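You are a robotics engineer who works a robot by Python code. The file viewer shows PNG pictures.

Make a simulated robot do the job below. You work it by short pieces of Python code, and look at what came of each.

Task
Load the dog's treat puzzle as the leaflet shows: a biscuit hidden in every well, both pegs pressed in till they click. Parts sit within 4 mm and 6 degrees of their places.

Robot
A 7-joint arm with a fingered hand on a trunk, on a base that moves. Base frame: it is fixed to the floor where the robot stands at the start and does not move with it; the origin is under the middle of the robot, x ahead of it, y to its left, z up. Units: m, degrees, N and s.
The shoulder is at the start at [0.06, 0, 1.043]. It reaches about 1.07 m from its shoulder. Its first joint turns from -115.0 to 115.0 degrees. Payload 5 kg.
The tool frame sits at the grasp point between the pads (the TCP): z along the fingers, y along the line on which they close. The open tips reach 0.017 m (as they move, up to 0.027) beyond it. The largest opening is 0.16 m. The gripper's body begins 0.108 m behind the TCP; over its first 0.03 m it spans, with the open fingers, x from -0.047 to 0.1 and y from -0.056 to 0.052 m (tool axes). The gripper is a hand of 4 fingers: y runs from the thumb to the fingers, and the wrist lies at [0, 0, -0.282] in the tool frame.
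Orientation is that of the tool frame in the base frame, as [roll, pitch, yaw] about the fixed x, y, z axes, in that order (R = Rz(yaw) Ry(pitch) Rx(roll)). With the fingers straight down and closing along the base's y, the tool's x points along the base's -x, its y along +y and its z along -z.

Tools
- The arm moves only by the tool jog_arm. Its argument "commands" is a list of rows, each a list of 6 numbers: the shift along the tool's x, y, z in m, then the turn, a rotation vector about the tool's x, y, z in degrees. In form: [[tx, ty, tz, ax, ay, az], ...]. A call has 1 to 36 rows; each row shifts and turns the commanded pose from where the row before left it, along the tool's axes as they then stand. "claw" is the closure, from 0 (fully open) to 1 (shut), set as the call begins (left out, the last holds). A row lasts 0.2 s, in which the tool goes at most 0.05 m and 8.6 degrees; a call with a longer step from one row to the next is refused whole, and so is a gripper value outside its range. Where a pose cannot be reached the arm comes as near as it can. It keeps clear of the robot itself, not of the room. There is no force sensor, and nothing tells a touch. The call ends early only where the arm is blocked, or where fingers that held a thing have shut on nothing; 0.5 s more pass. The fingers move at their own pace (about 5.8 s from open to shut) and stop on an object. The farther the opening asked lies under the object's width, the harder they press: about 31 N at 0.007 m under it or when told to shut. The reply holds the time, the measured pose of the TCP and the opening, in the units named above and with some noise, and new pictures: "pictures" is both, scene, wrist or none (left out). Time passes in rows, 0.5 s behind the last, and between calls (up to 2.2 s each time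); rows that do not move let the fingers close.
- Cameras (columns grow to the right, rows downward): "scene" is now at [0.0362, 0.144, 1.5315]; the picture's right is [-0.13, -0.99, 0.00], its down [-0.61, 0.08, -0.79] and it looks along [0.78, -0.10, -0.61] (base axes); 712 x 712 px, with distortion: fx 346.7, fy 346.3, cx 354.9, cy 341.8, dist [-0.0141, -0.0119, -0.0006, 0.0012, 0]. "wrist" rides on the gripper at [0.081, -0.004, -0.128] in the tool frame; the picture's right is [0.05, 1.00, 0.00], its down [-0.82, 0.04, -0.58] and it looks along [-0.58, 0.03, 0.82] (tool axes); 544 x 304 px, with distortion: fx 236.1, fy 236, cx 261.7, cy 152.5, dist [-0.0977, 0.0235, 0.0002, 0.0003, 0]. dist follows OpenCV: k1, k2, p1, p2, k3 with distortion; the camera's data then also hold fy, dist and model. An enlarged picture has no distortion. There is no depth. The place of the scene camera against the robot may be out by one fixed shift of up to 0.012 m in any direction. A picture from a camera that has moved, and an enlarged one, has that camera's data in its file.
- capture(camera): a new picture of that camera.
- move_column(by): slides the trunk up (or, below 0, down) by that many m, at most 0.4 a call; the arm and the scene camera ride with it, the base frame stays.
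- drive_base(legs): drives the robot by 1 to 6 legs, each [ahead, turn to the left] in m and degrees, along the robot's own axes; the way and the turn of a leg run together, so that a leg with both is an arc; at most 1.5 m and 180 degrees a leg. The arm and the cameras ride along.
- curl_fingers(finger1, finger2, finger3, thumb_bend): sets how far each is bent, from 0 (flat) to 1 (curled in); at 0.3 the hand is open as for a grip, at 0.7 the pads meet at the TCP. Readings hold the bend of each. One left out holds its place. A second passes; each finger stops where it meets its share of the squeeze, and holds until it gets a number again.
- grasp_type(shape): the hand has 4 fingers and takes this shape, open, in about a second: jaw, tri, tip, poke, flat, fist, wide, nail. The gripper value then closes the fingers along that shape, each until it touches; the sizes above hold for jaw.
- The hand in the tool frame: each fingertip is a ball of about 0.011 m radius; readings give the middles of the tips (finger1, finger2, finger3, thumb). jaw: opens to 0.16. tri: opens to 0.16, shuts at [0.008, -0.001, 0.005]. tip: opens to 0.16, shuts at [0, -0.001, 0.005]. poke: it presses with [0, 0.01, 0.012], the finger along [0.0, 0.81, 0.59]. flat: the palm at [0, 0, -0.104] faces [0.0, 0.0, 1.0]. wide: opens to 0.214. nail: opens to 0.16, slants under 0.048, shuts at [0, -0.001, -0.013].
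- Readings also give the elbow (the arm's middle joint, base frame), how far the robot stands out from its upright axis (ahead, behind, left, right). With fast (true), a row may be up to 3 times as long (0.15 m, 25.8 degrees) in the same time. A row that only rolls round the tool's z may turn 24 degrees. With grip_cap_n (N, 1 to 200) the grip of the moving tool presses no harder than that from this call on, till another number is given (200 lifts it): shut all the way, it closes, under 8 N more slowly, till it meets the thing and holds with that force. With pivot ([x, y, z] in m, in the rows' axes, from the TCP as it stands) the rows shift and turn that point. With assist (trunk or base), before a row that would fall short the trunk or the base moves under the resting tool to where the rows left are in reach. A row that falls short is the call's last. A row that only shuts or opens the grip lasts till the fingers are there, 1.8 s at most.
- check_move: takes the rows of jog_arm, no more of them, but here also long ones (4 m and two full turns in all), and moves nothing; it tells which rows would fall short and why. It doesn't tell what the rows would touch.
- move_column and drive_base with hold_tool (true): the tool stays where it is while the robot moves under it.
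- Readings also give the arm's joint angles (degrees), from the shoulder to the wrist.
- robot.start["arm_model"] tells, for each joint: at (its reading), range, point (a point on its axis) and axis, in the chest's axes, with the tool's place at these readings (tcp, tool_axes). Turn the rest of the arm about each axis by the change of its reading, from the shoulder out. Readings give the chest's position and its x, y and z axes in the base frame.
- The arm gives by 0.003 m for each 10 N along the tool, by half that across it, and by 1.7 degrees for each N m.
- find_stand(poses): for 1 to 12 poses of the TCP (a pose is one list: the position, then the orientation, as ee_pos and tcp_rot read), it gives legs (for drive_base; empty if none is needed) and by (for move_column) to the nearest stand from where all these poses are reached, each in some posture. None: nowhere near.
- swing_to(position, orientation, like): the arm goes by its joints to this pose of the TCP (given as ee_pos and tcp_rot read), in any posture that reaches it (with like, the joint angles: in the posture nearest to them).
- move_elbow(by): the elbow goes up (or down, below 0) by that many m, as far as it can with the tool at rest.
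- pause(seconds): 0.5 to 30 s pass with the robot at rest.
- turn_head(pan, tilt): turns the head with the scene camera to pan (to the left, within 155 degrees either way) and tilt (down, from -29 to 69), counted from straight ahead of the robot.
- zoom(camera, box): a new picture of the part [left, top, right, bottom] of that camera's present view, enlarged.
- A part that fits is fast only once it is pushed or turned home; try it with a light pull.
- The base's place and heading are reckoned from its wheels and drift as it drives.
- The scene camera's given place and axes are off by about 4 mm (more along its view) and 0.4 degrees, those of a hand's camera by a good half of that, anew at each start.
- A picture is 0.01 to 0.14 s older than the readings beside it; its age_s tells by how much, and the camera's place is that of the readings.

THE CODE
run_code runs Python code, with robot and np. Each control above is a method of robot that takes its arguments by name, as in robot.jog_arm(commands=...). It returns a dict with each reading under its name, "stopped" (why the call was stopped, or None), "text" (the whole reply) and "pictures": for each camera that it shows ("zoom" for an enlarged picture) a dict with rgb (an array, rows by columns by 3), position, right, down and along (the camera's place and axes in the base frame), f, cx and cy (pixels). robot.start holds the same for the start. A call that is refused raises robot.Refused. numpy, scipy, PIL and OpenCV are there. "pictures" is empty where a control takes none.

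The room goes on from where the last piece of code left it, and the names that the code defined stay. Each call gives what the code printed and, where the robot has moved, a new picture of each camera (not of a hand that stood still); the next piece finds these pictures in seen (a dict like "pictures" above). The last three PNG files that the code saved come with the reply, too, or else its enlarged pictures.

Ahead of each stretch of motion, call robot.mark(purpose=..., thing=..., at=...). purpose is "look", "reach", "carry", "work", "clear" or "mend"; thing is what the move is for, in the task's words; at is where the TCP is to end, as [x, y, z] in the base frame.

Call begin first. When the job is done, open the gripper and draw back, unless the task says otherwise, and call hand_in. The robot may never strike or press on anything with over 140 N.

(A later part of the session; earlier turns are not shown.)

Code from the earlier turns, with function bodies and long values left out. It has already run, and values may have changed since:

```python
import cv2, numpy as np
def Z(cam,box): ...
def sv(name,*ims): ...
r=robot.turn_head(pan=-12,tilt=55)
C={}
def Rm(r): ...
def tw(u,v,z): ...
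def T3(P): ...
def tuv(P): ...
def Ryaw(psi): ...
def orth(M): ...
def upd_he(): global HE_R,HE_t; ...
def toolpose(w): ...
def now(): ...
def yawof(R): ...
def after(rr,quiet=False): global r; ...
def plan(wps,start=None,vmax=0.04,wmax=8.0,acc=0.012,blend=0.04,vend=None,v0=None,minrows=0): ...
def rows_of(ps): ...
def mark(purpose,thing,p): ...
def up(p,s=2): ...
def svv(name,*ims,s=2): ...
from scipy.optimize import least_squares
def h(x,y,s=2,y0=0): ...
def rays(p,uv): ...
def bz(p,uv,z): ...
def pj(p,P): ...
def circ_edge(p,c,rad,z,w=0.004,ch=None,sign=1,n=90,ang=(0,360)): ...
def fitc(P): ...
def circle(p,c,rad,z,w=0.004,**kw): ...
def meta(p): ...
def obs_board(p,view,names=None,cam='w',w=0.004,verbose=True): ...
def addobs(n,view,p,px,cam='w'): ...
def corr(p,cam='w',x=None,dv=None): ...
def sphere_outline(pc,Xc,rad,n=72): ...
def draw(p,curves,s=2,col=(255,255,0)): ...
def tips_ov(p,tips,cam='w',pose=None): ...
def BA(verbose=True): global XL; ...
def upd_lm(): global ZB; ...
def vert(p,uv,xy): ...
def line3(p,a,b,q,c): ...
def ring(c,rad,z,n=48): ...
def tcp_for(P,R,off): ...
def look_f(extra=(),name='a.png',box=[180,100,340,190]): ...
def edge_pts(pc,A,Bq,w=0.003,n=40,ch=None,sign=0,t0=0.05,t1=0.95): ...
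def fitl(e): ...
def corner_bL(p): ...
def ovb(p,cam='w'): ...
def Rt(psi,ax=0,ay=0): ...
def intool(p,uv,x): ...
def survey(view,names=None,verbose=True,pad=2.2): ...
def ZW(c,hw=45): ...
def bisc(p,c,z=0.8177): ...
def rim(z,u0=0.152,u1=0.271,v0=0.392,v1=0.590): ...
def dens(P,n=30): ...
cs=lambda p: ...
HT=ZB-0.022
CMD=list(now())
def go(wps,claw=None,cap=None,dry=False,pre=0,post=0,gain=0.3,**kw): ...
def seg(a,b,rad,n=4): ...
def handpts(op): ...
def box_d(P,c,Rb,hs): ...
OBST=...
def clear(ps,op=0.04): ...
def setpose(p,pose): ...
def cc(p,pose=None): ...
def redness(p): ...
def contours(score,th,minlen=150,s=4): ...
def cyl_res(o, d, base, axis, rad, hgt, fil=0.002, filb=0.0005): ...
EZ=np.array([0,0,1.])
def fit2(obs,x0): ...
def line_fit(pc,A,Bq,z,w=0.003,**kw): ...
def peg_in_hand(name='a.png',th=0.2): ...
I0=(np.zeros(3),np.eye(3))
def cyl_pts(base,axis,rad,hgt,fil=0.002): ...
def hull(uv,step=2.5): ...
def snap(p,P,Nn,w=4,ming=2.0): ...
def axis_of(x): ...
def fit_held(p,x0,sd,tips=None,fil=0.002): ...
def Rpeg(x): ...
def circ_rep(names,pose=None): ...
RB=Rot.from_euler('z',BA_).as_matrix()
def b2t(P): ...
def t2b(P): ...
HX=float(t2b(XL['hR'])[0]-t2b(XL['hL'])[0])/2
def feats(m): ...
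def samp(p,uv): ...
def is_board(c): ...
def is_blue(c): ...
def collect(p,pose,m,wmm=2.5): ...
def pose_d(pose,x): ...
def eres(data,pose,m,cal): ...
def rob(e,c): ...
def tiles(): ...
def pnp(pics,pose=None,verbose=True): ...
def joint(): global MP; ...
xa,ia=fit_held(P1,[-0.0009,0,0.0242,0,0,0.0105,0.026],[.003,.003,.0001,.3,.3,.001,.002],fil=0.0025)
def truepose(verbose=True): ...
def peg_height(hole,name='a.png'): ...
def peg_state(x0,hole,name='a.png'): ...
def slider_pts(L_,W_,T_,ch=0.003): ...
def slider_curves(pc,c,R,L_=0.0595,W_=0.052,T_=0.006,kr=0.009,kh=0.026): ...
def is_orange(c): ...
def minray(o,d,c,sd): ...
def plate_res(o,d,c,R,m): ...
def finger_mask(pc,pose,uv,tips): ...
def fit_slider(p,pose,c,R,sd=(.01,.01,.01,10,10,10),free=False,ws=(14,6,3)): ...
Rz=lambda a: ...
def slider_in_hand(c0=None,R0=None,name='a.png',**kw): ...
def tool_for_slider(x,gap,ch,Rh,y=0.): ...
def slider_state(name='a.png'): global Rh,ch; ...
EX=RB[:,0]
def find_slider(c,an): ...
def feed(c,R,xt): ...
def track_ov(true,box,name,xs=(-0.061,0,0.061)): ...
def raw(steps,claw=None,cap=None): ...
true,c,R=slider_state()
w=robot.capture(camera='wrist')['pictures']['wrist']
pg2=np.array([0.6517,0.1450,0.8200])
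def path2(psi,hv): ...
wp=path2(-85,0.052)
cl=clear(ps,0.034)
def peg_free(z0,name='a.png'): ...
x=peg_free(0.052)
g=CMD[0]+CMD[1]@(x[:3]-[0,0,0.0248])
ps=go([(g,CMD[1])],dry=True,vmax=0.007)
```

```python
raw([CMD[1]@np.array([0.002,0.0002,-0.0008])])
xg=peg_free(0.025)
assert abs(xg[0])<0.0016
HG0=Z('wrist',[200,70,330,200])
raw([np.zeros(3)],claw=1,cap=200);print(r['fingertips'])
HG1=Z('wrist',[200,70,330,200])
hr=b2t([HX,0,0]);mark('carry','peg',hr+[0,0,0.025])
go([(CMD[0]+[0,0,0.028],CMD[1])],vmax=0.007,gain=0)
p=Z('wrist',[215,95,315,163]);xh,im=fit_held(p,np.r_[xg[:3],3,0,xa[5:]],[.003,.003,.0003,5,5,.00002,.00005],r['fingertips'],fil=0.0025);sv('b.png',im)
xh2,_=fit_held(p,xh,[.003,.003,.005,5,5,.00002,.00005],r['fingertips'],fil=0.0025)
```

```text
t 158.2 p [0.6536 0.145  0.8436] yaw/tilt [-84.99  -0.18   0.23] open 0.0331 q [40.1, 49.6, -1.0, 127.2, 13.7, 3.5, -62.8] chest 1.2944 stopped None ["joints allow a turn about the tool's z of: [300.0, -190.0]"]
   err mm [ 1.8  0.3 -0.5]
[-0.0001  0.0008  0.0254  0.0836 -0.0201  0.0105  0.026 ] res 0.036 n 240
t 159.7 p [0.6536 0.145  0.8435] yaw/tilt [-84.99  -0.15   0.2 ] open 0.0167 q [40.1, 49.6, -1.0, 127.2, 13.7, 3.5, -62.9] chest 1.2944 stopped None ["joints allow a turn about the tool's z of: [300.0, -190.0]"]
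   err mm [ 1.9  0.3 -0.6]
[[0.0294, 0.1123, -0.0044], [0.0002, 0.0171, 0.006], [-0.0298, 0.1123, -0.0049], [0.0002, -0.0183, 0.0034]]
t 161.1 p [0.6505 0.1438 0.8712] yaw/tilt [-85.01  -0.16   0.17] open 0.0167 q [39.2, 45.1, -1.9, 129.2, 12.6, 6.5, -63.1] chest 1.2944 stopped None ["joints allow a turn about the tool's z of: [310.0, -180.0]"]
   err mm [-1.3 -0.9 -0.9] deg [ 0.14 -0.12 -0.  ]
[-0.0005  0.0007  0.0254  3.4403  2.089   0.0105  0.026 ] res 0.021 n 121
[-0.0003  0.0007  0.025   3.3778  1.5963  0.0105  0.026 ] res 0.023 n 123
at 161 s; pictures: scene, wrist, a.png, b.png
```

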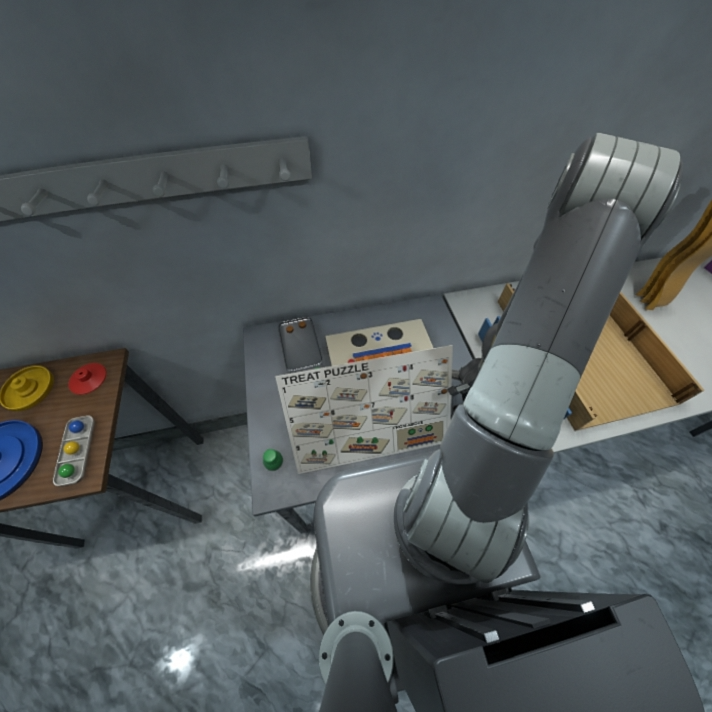

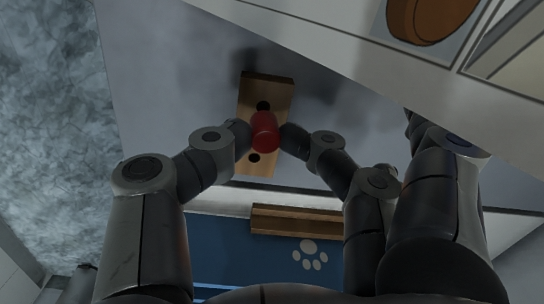

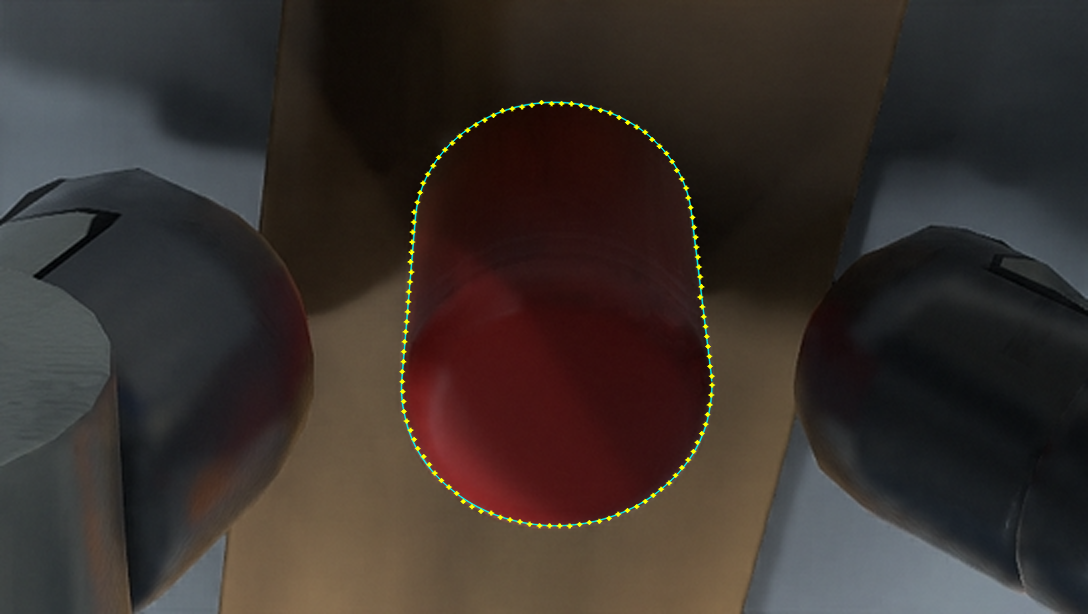

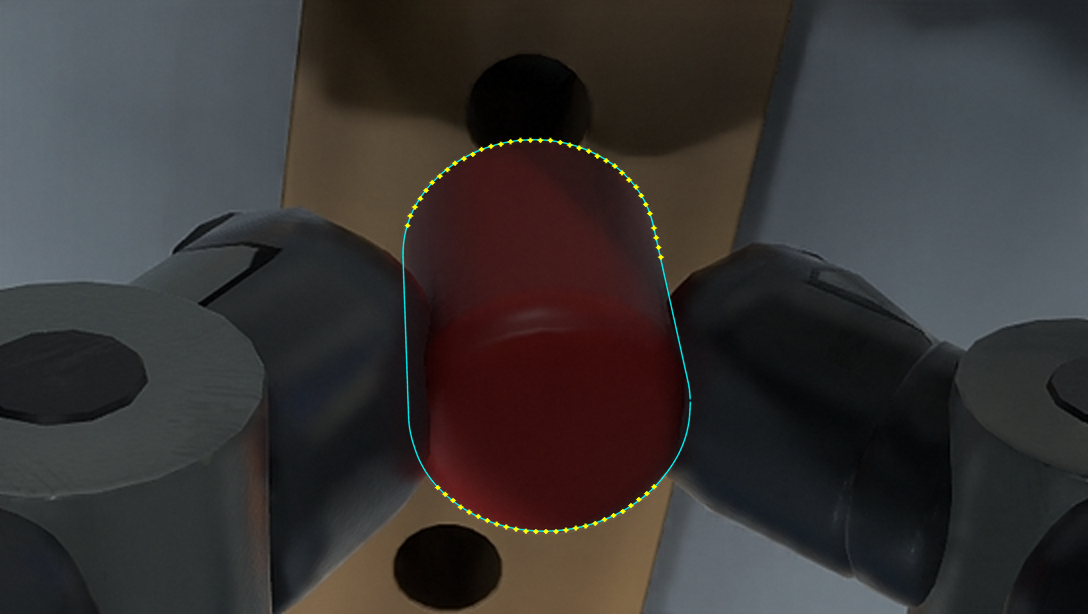

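```python
xp=xh2.copy();xp[:3]=[-0.0002,0.0007,0.0248];xp[4]=1.4
Rp=Ryaw(-90.8)@Rpeg(xp).T;seat=tcp_for(hr,Rp,xp[:3])
wp=[([0.724,0.145,0.885],-86),([0.725,0.362,0.895],-90),(seat+[0.004,0,0.042],Rp),(seat+[0,0,0.021],Rp)]
ps=go(wp,dry=True,blend=0.05);cl=clear(ps,0.02);print(cl)
assert min(v[0] for v in cl.values())>0.012
mark('carry','peg',seat)
go(wp,blend=0.05,gain=0,v0=(0.012,0.02),vend=(0.006,0.008))
true,xe,e,ax=peg_state(xp,hr)
```

```text
15 every row is in reach

{'leaflet': (0.02, 0), 'blue': (0.048, 8), 'wall': (0.123, 11), 'rack': (0.274, 14), 'cone2': (0.229, 15), 'pegL': (0.17, 15)}
t 164.9 p [0.5802 0.3573 0.8696] yaw/tilt [-90.47  -1.36   3.44] open 0.0168 q [11.5, 52.2, -9.0, 106.6, 16.3, 22.0, -44.2] chest 1.2936 stopped None ["joints allow a turn about the tool's z of: [270.0, -190.0]"]
   err mm [-1.1 -1.4 -0.7] deg [0.08 0.07 0.34]
pnp - given: mm [0.25 0.95 0.64] deg [ 0.02 -0.08  0.08] n 188 med 0.038
true [0.5805 0.3583 0.8702] true-cmd mm [-0.87 -0.48 -0.1 ] deg [ 0.1  -0.01  0.41]
[-0.0003  0.0006  0.0248  3.2656  1.4961  0.0105  0.026 ] res 0.019 n 122
base-hole mm [-0.82 -0.53 20.9 ] lean deg [ 0.1 -0.2] tip [-0.84 -0.49  9.4 ]
at 165 s; pictures: scene, wrist, a.png
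```

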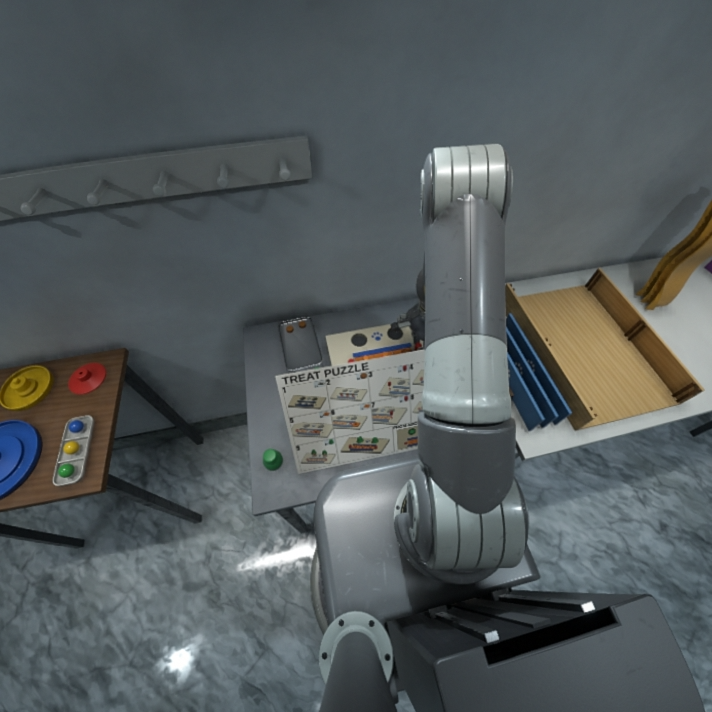

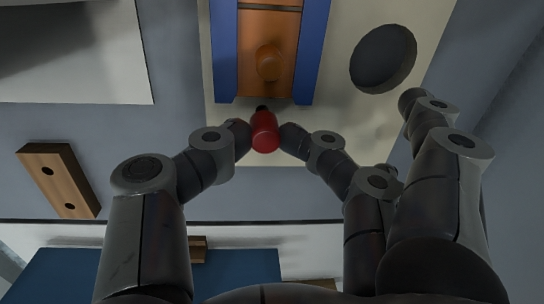

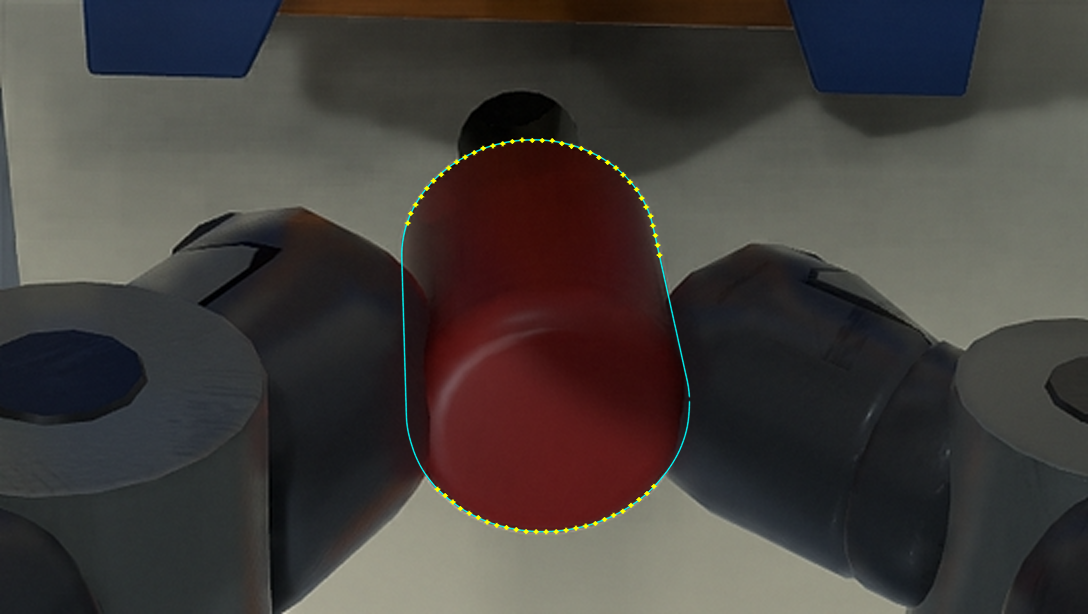

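```python
go([(CMD[0]+[0.0005,0.0003,-0.008],CMD[1])],vmax=0.003,gain=0)
true,xe,e,ax=peg_state(xp,hr)
```

```text
t 165.8 p [0.5812 0.3586 0.8618] yaw/tilt [-90.44  -1.44   3.45] open 0.0168 q [12.0, 53.3, -8.6, 106.0, 16.5, 21.3, -44.2] chest 1.2936 stopped None ["joints allow a turn about the tool's z of: [270.0, -190.0]"]
   err mm [-0.7 -0.4 -0.5] deg [ 0.08 -0.01  0.36]
pnp - given: mm [0.42 0.08 0.03] deg [0.01 0.01 0.06] n 181 med 0.034
true [0.5816 0.3587 0.8619] true-cmd mm [-0.23 -0.36 -0.49] deg [ 0.1  -0.    0.41]
[-0.0003  0.0006  0.0248  3.3703  1.5055  0.0105  0.026 ] res 0.028 n 120
base-hole mm [ 0.31 -0.14 12.51] lean deg [ 0.1 -0.1] tip [ 0.29 -0.12  1.01]
at 166 s; pictures: scene, wrist, a.png
```

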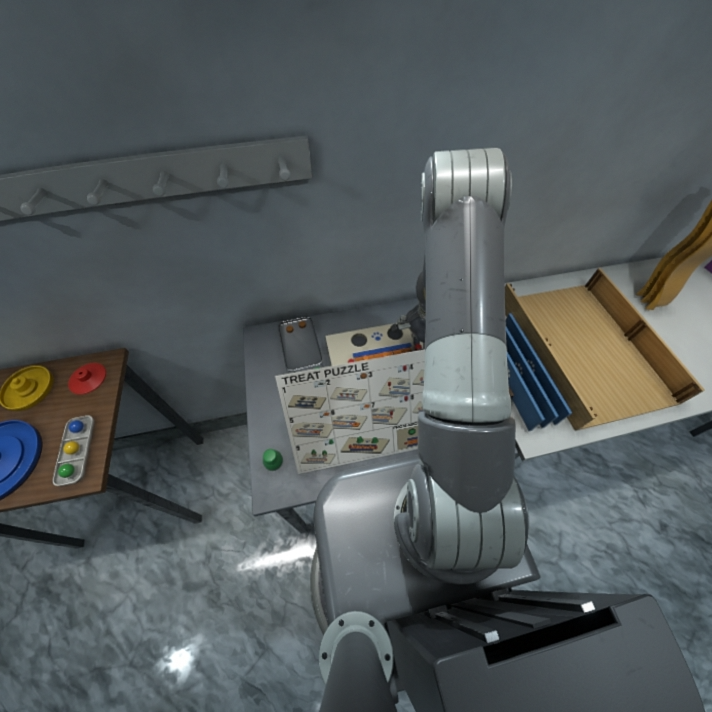

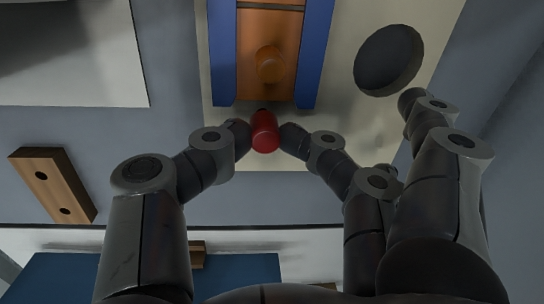

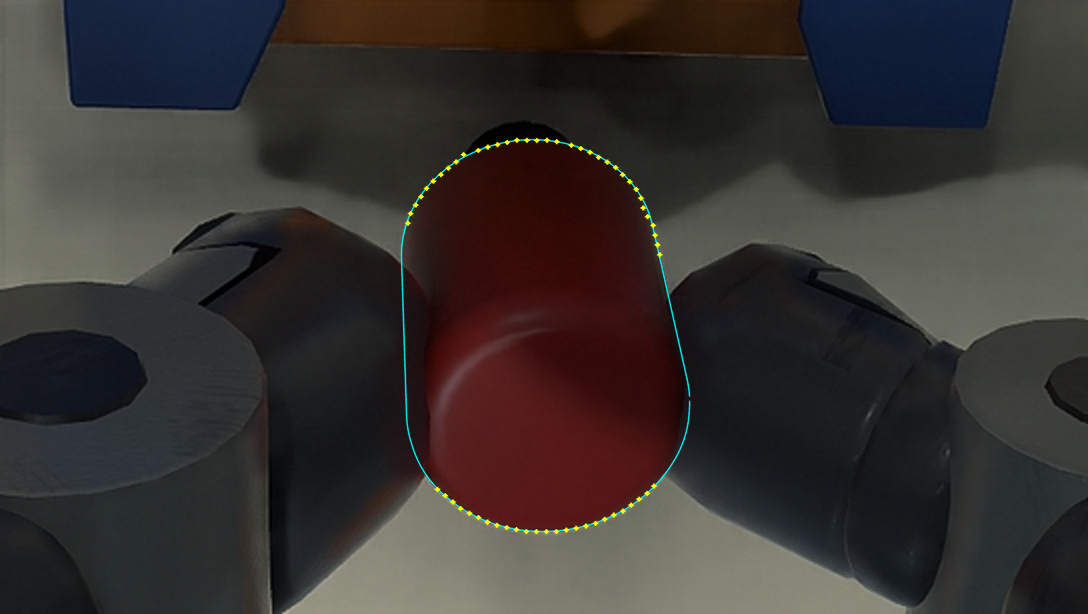

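```python
mark('work','peg',seat)
go([(CMD[0]+[-0.0002,0,-0.0065],CMD[1])],vmax=0.0025,gain=0)
true,xe,e,ax=peg_state(xp,hr)
if e[2]<0.0085:
    go([(CMD[0]+[0,0,-0.006-0.0135],CMD[1])],vmax=0.003,gain=0,post=1)
    true,xf=peg_height(hr,'b.png');print(r['fingertips'])
```

```text
t 166.7 p [0.5806 0.3595 0.8565] yaw/tilt [-90.47  -1.42   3.59] open 0.0169 q [12.1, 54.0, -8.4, 105.7, 16.7, 20.7, -44.1] chest 1.2937 stopped None ["joints allow a turn about the tool's z of: [270.0, -190.0]"]
   err mm [-1.1  0.4  0.7] deg [0.22 0.01 0.33]
pnp - given: mm [ 0.46 -0.68 -0.15] deg [-0.08 -0.03  0.03] n 176 med 0.043
true [0.581  0.3588 0.8564] true-cmd mm [-0.61 -0.26  0.52] deg [ 0.15 -0.02  0.36]
[-0.0007  0.0006  0.0248  3.3912  0.4517  0.0105  0.026 ] res 0.029 n 123
base-hole mm [ 0.2  -0.03  7.03] lean deg [-1.  -0.1] tip [ 0.39 -0.   -4.47]
t 168.4 p [0.5822 0.3593 0.8466] yaw/tilt [-90.52  -1.51   3.78] open 0.0182 q [12.7, 55.6, -7.8, 104.7, 17.1, 19.6, -44.0] chest 1.2932 stopped None ["joints allow a turn about the tool's z of: [270.0, -190.0]"]
   err mm [ 0.6  0.2 10.2] deg [ 0.42 -0.08  0.28]
pnp - given: mm [-0.02 -0.31 -0.76] deg [-0.    0.02  0.1 ] n 166 med 0.034
true [0.5822 0.3589 0.8458] true-cmd mm [ 0.57 -0.09  9.49] deg [ 0.42 -0.06  0.38]
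[-0.0006  0.0007  0.0245  4.5125  3.7611  0.0105  0.026 ] res 0.033 n 117
gap under the head mm [-0.02  0.14 -0.99] lean [2.3 0.7]
[[0.0302, 0.095, 0.0041], [-0.0002, 0.0185, 0.0048], [-0.0291, 0.0947, 0.0042], [0.0004, -0.018, 0.003]]
at 168 s; pictures: scene, wrist, a.png, b.png
```

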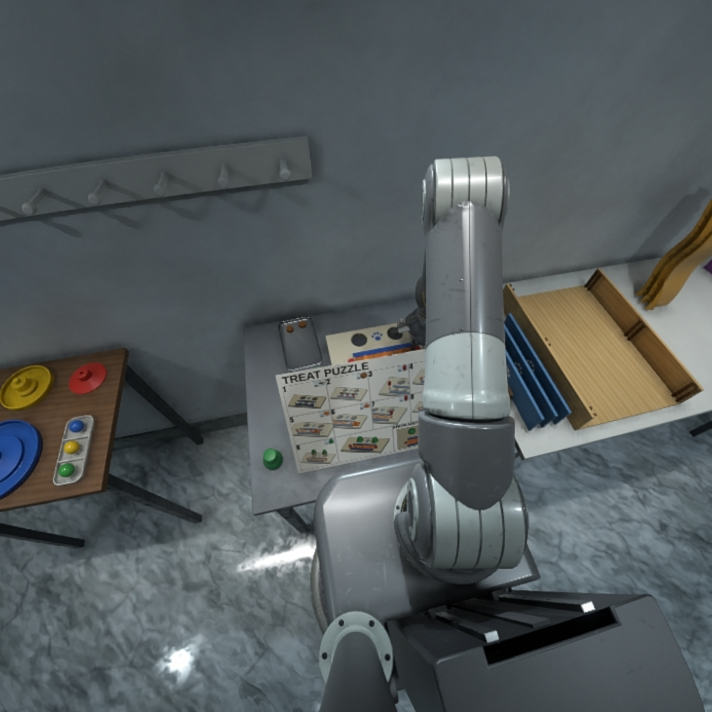

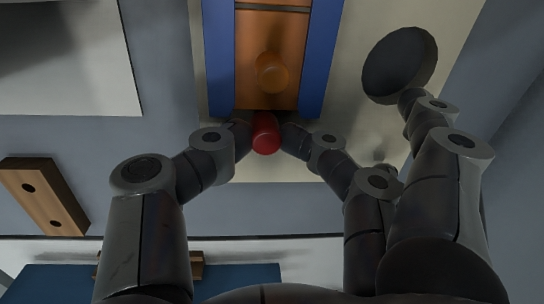

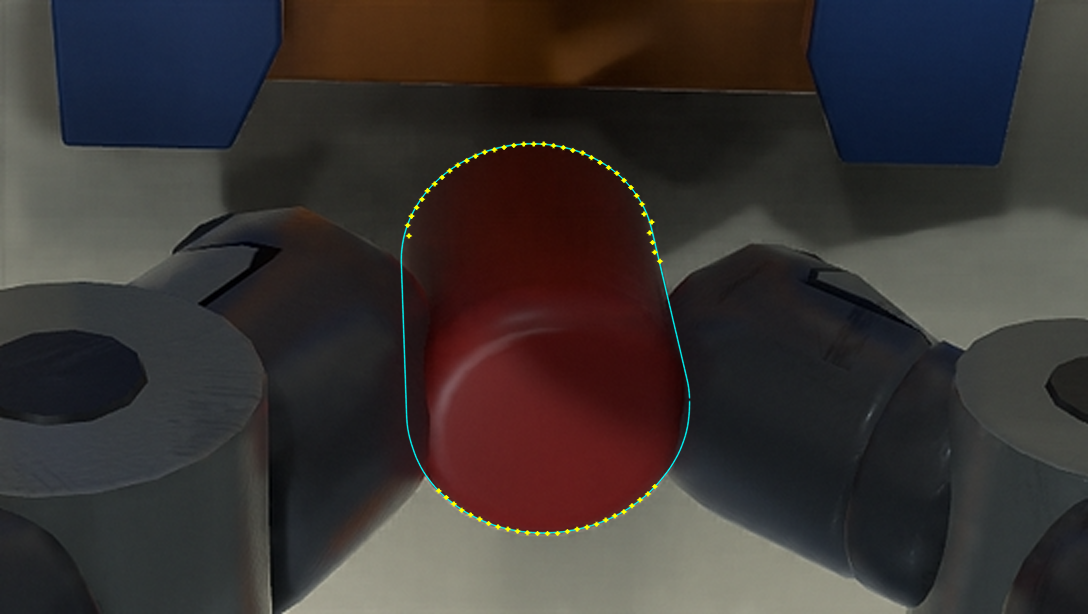

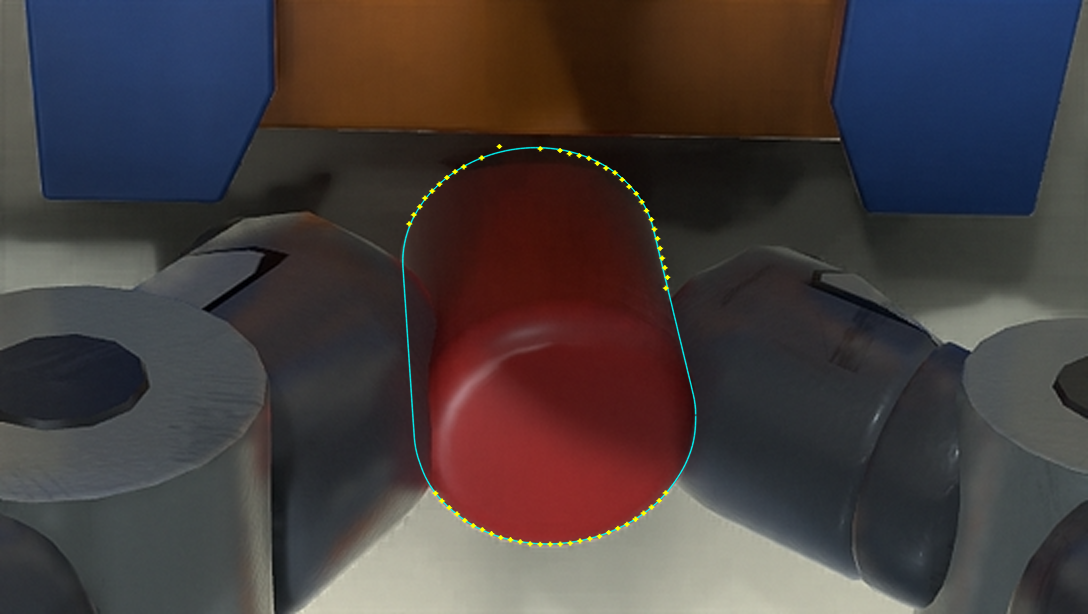

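```python
go([(np.r_[CMD[0][:2],0.8516],CMD[1])],vmax=0.004,gain=0)
true2,xf2=peg_height(hr,'b.png')
```

```text
t 169.7 p [0.5808 0.3594 0.8481] yaw/tilt [-90.43  -1.38   3.62] open 0.0173 q [12.5, 54.9, -7.9, 105.4, 16.8, 19.8, -43.8] chest 1.2935 stopped None ["joints allow a turn about the tool's z of: [270.0, -190.0]"]
   err mm [-0.8  0.4 -3.5] deg [0.25 0.04 0.38]
pnp - given: mm [ 0.31 -0.43  0.04] deg [-0.08 -0.08  0.12] n 176 med 0.033
true [0.5811 0.359  0.8481] true-cmd mm [-0.52 -0.03 -3.48] deg [ 0.17 -0.04  0.49]
[-0.0007  0.0004  0.0248  3.646   0.1372  0.0105  0.026 ] res 0.028 n 126
gap under the head mm [-0.01  0.04 -0.77] lean [-1.3  0.1]
at 170 s; pictures: scene, wrist, b.png
```

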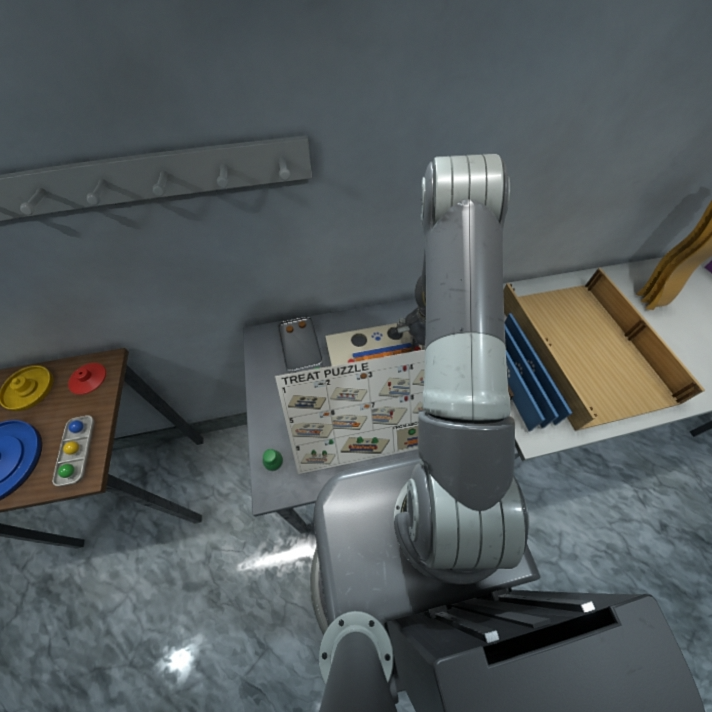

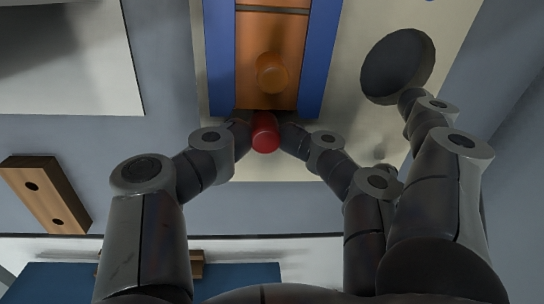

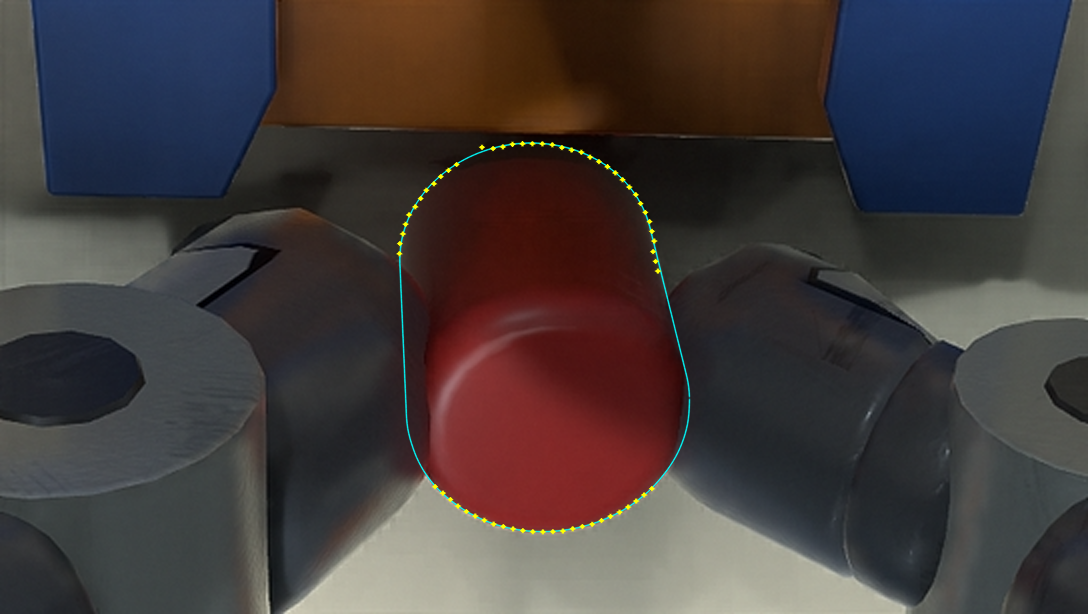

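```python
go([(CMD[0]+[0,0,-0.0035],CMD[1])],vmax=0.004,gain=0)
mark('clear','peg',CMD[0]+[0,0,0.05])
raw([0.00001*EZ,0.0003*EZ,0.0012*EZ,0.0015*EZ],claw=0.8)
true2,xf2=peg_height(hr,'b.png')
wz=Z('scene',[190,390,270,470]);tz=Z('scene',[268,300,333,365]);rz_=Z('scene',[255,120,335,200])
sv('a.png',wz,tz);sv('c.png',rz_)
```

```text
t 170.5 p [0.581  0.3594 0.8478] yaw/tilt [-90.4   -1.41   3.65] open 0.017 q [12.5, 55.1, -7.9, 105.3, 16.8, 19.8, -43.8] chest 1.2938 stopped None ["joints allow a turn about the tool's z of: [270.0, -190.0]"]
   err mm [-0.7  0.3 -0.3] deg [0.28 0.01 0.4 ]
t 172.5 p [0.5804 0.3588 0.8505] yaw/tilt [-90.39  -1.36   3.49] open 0.0309 q [12.4, 54.7, -8.0, 105.4, 16.6, 20.2, -43.8] chest 1.292 stopped None ["joints allow a turn about the tool's z of: [270.0, -190.0]"]
   err mm [-1.2 -0.3 -0.6]
pnp - given: mm [0.8  0.02 0.21] deg [ 0.02 -0.08  0.04] n 184 med 0.046
true [0.5812 0.3588 0.8507] true-cmd mm [-0.4  -0.23 -0.38] deg [ 0.14 -0.02  0.46]
[ 0.0001  0.0005  0.0257  3.3023 -1.3366  0.0105  0.026 ] res 0.035 n 217
gap under the head mm [-0.    0.01 -0.22] lean [-2.8 -0.2]
at 173 s; pictures: scene, wrist, b.png, a.png, c.png
```

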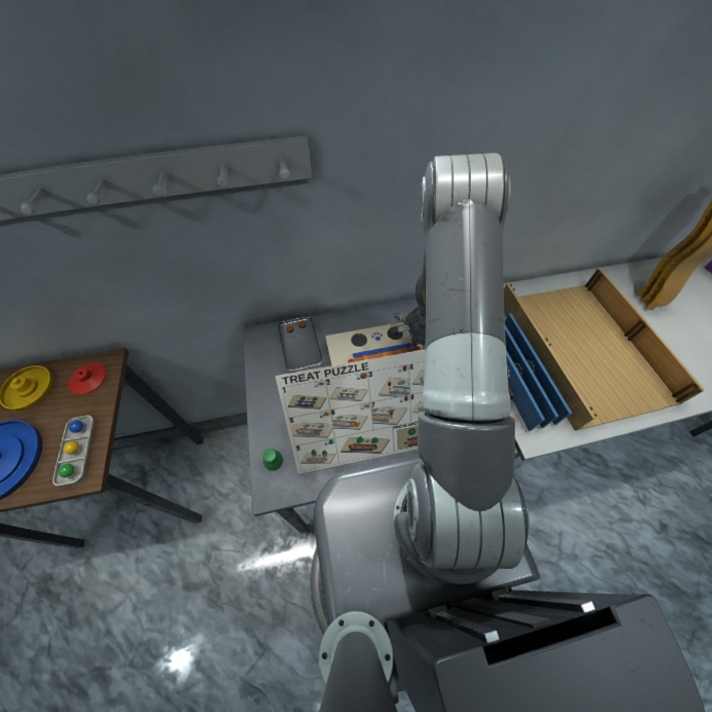

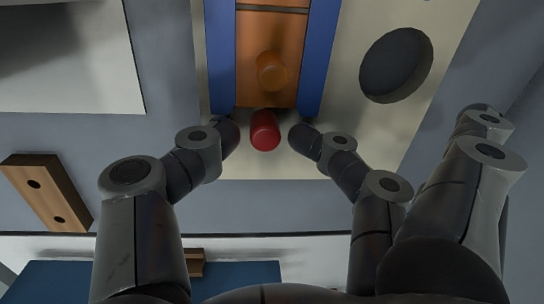

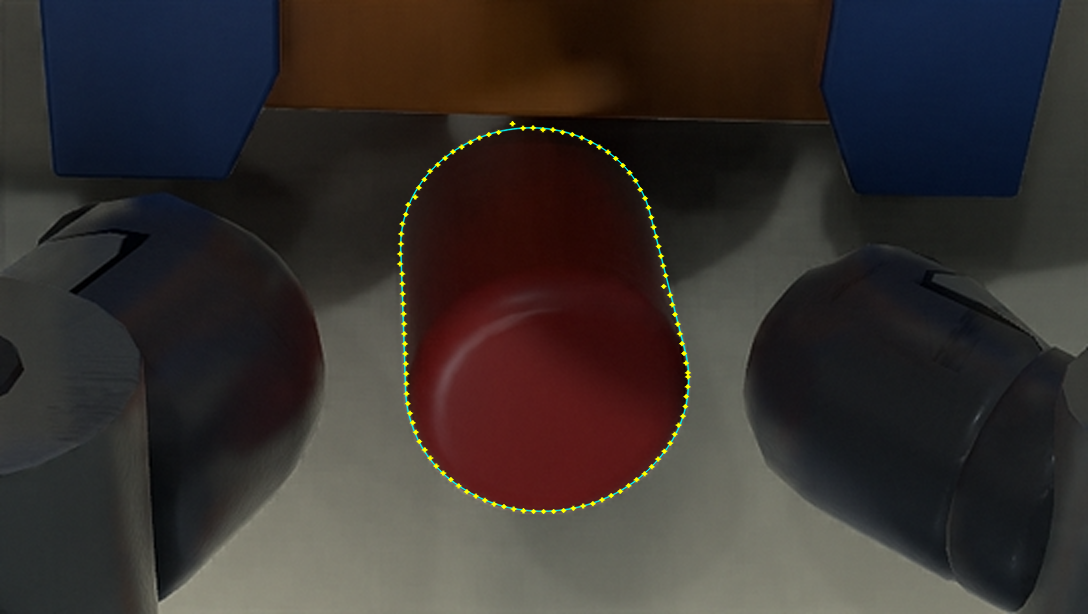

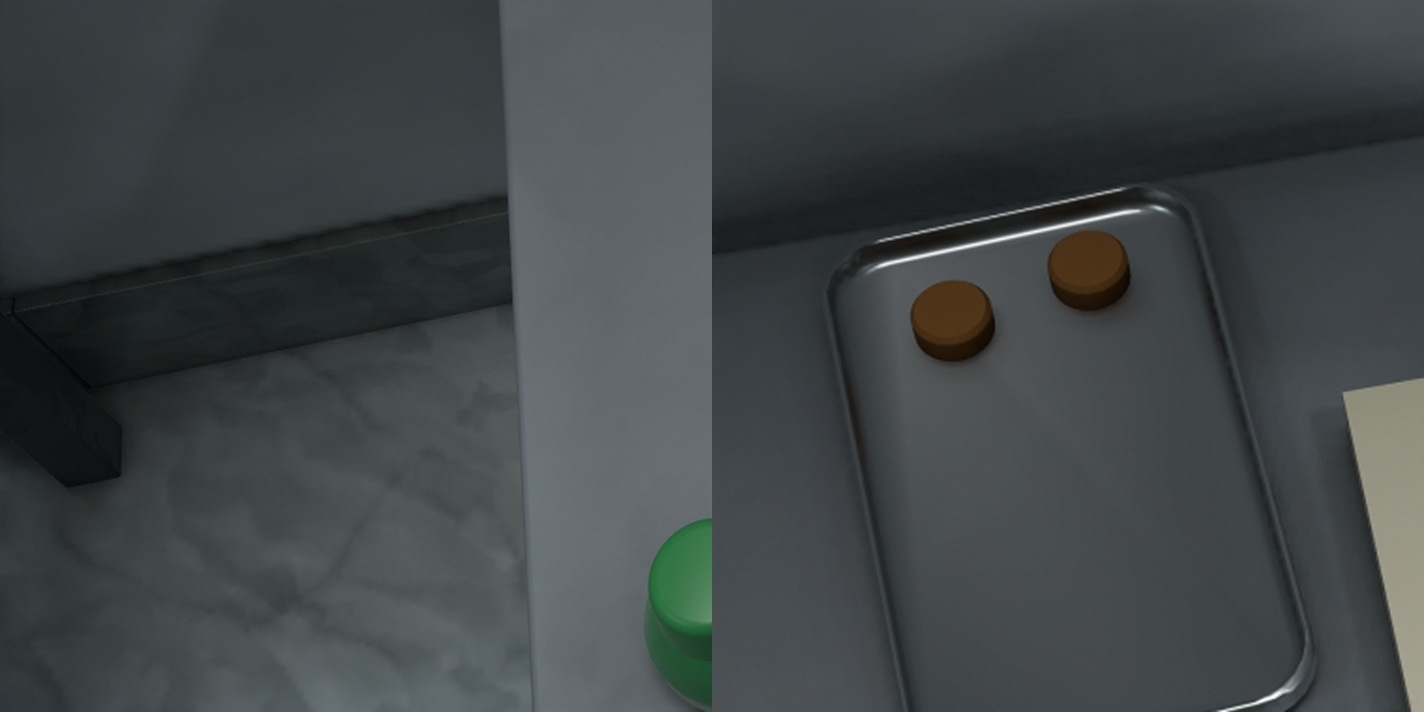

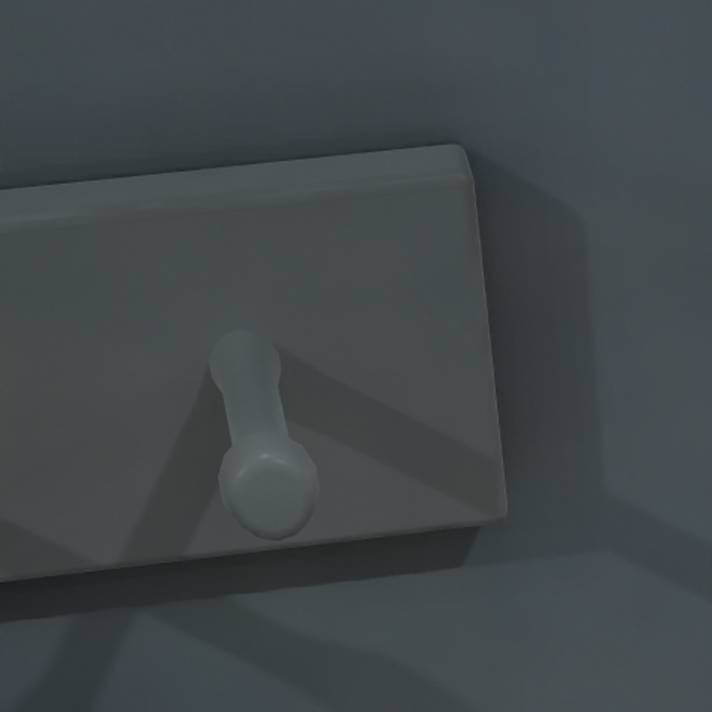

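```python
x0=np.r_[true2[1].T@(hr-true2[0]),3.4,1.4,xa[5:]];p=Z('wrist',[215,95,315,163]);x,im=fit_held(p,x0,[.003,.003,.003,5,5,.00002,.00005],r['fingertips'],fil=0.0025)
print('right peg',(true2[0]+true2[1]@x[:3]-hr)*1e3,np.degrees((true2[1]@axis_of(x))[:2]))
f=bz(cs(wz),[(95,387),(510,303)],0);print('foot',f);t=vert(cs(wz),(500,209),f[1]);o,d=rays(cs(wz),(500,209));t=o+d[0]*(f[1][1]-o[1])/d[0][1];print(t,bz(cs(wz),(500,196),t[2]))
print('table back',bz(cs(tz),[(5,253),(705,138)],HT))
print('ref',bz(cs(C['st']),[(257,193),(359,161)],0.818),XL['b4'],XL['b5'])
bb=bz(cs(tz),[(239.5,309),(376,258)],0.818);print(bb)
print('rim',bz(cs(tz),[(120,310),(195,700),(170,240),(410,189),(485,225),(597,630)],0.811))
for v in(0.615,0.55): o,d=rays(cs(rz_),[(243,365),(268,490),(505,515)]);print(v,o+d*((v-o[1])/d[:,1])[:,None])
print(intool(w,[(95,183),(121,171),(196,135)],0.0125),intool(seen['wrist'],[(97,180),(123,171),(196,135)],0.0125))
```

```text
[-0.0002  0.0005  0.0266  3.4533 -0.4455  0.0105  0.026 ] res 0.026 n 218
right peg [-0.0179  0.0139 -0.4395] [-1.8654 -0.0546]
foot [[-0.3855  0.6267  0.    ]
 [-0.1432  0.622   0.    ]]
[-0.1168  0.622   0.1272] [[-0.1163  0.63    0.1272]]
table back [[0.1317 0.6109 0.8026]
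 [0.3564 0.6055 0.8026]]
ref [[0.1931 0.5562 0.818 ]
 [0.2378 0.5631 0.818 ]] [0.1937 0.5555 0.8185] [0.2379 0.5626 0.8183]
[[0.2018 0.5594 0.818 ]
 [0.2456 0.5693 0.818 ]]
rim [[0.1653 0.5731 0.811 ]
 [0.1707 0.4267 0.811 ]
 [0.1837 0.5971 0.811 ]
 [0.2602 0.5999 0.811 ]
 [0.281  0.5799 0.811 ]
 [0.288  0.4232 0.811 ]]
0.615 [[0.272  0.615  1.3478]
 [0.2729 0.615  1.3146]
 [0.3349 0.615  1.2995]]
0.55 [[0.2702 0.55   1.381 ]
 [0.271  0.55   1.3505]
 [0.3279 0.55   1.3366]]
[[ 0.0125 -0.0738 -0.0592]
 [ 0.0125 -0.0661 -0.0505]
 [ 0.0125 -0.0387 -0.0169]] [[ 0.0125 -0.074  -0.0572]
 [ 0.0125 -0.0652 -0.0504]
 [ 0.0125 -0.0387 -0.0169]]
at 173 s; pictures: 786_zoom.png
```

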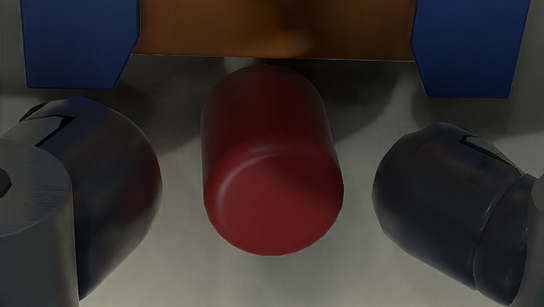

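```python
OBST['pegR']=(hr+[0,0,0.013],np.eye(3),np.array([0.0105,0.0105,0.013]));OBST['knobs']=(b2t([0,0,0.015]),RB,np.array([0.07,0.009,0.015]))
_hp=handpts
def handpts(op): return np.vstack([_hp(op),[-0.048,0,-0.18,0.022]])
b4=np.array([0.2022,0.5588,0.818]);R4=Rt(44,0,-12)
g=tcp_for([b4[0],b4[1],0.8185],R4,[0,-0.0003,0.005])
wp=[(CMD[0]+[0,0,0.05],CMD[1]),([0.40,0.44,0.905],-10),(g+[0.008,-0.012,0.065],R4),(g+[0,0,0.024],R4)]
ps=go(wp,dry=True);cl=clear(ps[3:],0.031);print(cl,clear([(g,R4)],0.031)['wall'])
assert min(v[0] for v in cl.values())>0.006
mark('reach','biscuit',g)
go(wp,gain=0.3,claw=0.81,vend=(0.012,0.01))
p=look_f([ring(b4,0.012,z) for z in(0.807,0.816)],box=[170,60,370,172]);bb=bisc(p,b4);print(bb,r['fingertips'])
sv('b.png',Z('scene',[255,265,345,355]))
```

```text
23 every row is in reach

{'leaflet': (0.053, 0), 'blue': (0.198, 0), 'wall': (0.011, 20), 'rack': (0.058, 16), 'cone2': (0.054, 11), 'pegL': (0.07, 9), 'pegR': (0.029, 0), 'knobs': (0.028, 3)} (0.011, 0)
t 177.6 p [0.2017 0.5572 0.8477] yaw/tilt [43.25  8.13  8.89] open 0.0307 q [-3.5, 71.6, 19.4, 68.6, -31.0, 37.9, -120.0] chest 1.2921 stopped None ["joints allow a turn about the tool's z of: [350.0, -60.0]"]
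   err mm [-1.  -0.7  0.3] deg [ 0.18 -0.15 -0.14]
[array([0.2007, 0.5589, 0.8117]), array([0.2446, 0.5687, 0.8117])] [[0.0296, 0.1244, -0.014], [-0.0004, 0.0266, 0.0063], [-0.0297, 0.1252, -0.0152], [0.0005, -0.0277, 0.0047]]
at 178 s; pictures: scene, wrist, a.png, b.png
```

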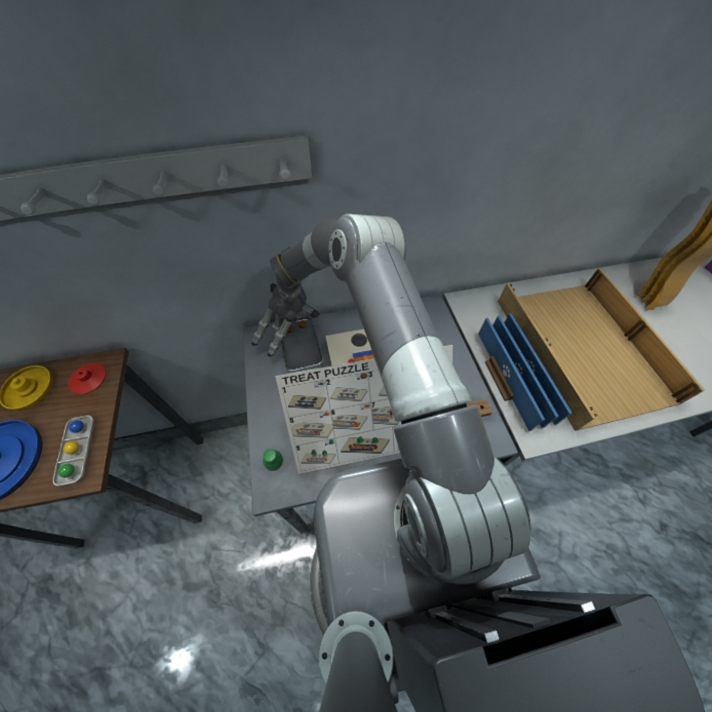

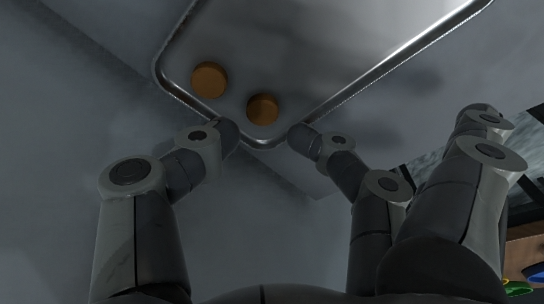

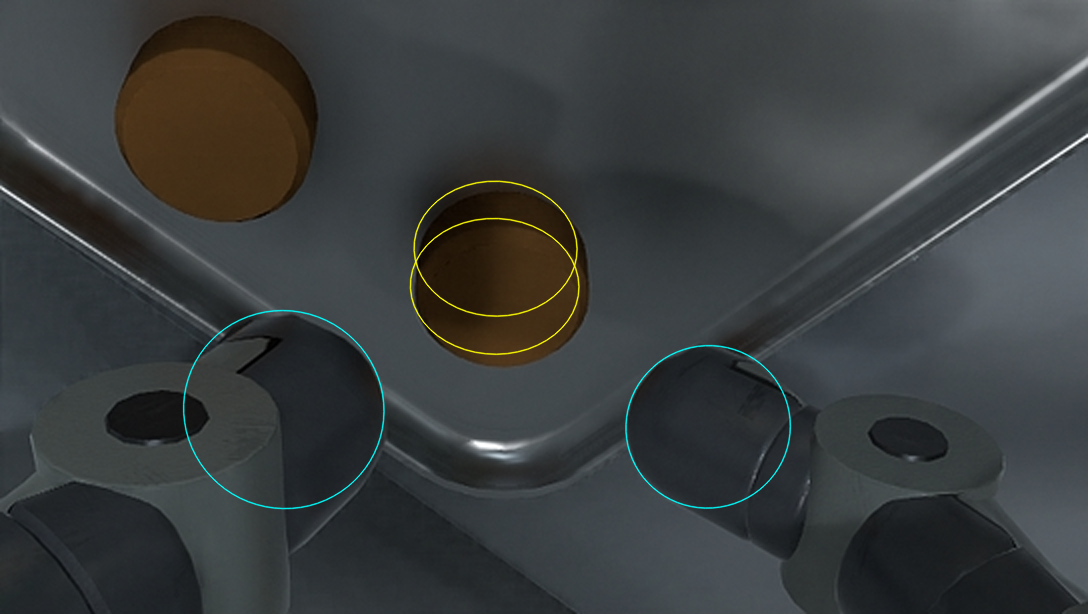

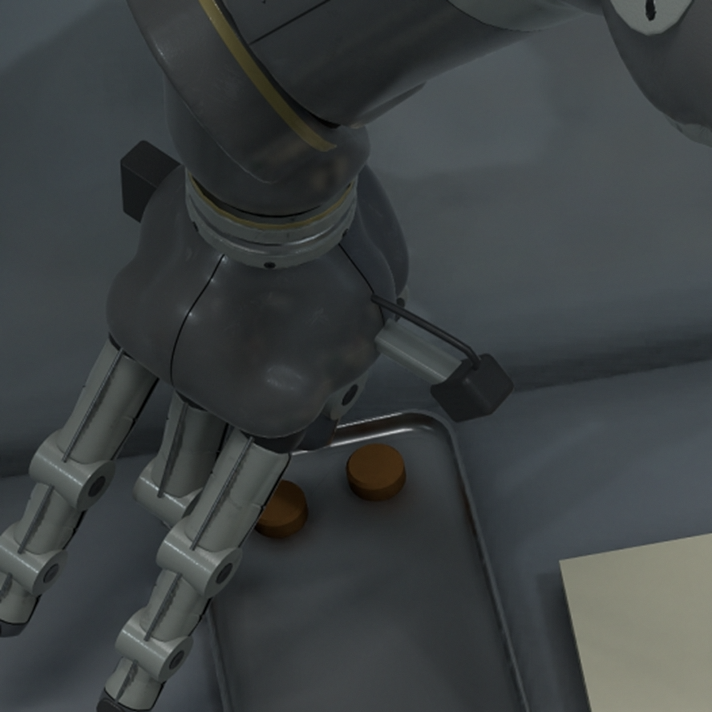

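```python
sz=Z('scene',[255,265,345,355]);tp,R_=now();o,d=rays(cs(sz),[(121,160),(123,208),(143,140),(180,165)]);o=R_.T@(o-tp);d=d@R_
print('box',[o+dd*((y-o[1])/dd[1]) for dd,y in zip(d,(0.01,0.01,-0.01,-0.01))])
g=tcp_for([0.2012,0.5592,0.8178],R4,[0,-0.0003,0.005])
go([(g,R4)],gain=0,vend=(0.004,0.008));print(r['fingertips'])
p=look_f([ring([0.2007,0.5589],0.012,z) for z in(0.807,0.816)],box=[180,75,340,165])
```

```text
box [array([-0.0601,  0.01  , -0.1653]), array([-0.0606,  0.01  , -0.135 ]), array([-0.0669, -0.01  , -0.1513]), array([-0.0495, -0.01  , -0.1512])]
t 178.8 p [0.2007 0.5587 0.8242] yaw/tilt [43.31  8.07  8.94] open 0.0308 q [-3.9, 74.5, 19.1, 66.4, -31.2, 37.0, -119.9] chest 1.2922 stopped None ["joints allow a turn about the tool's z of: [350.0, -60.0]"]
   err mm [-1.   0.4  1.5] deg [ 0.24 -0.22 -0.09]
[[0.0296, 0.1244, -0.014], [-0.0004, 0.0266, 0.0063], [-0.0297, 0.1252, -0.0152], [0.0005, -0.0277, 0.0047]]
at 179 s; pictures: scene, wrist, a.png
```

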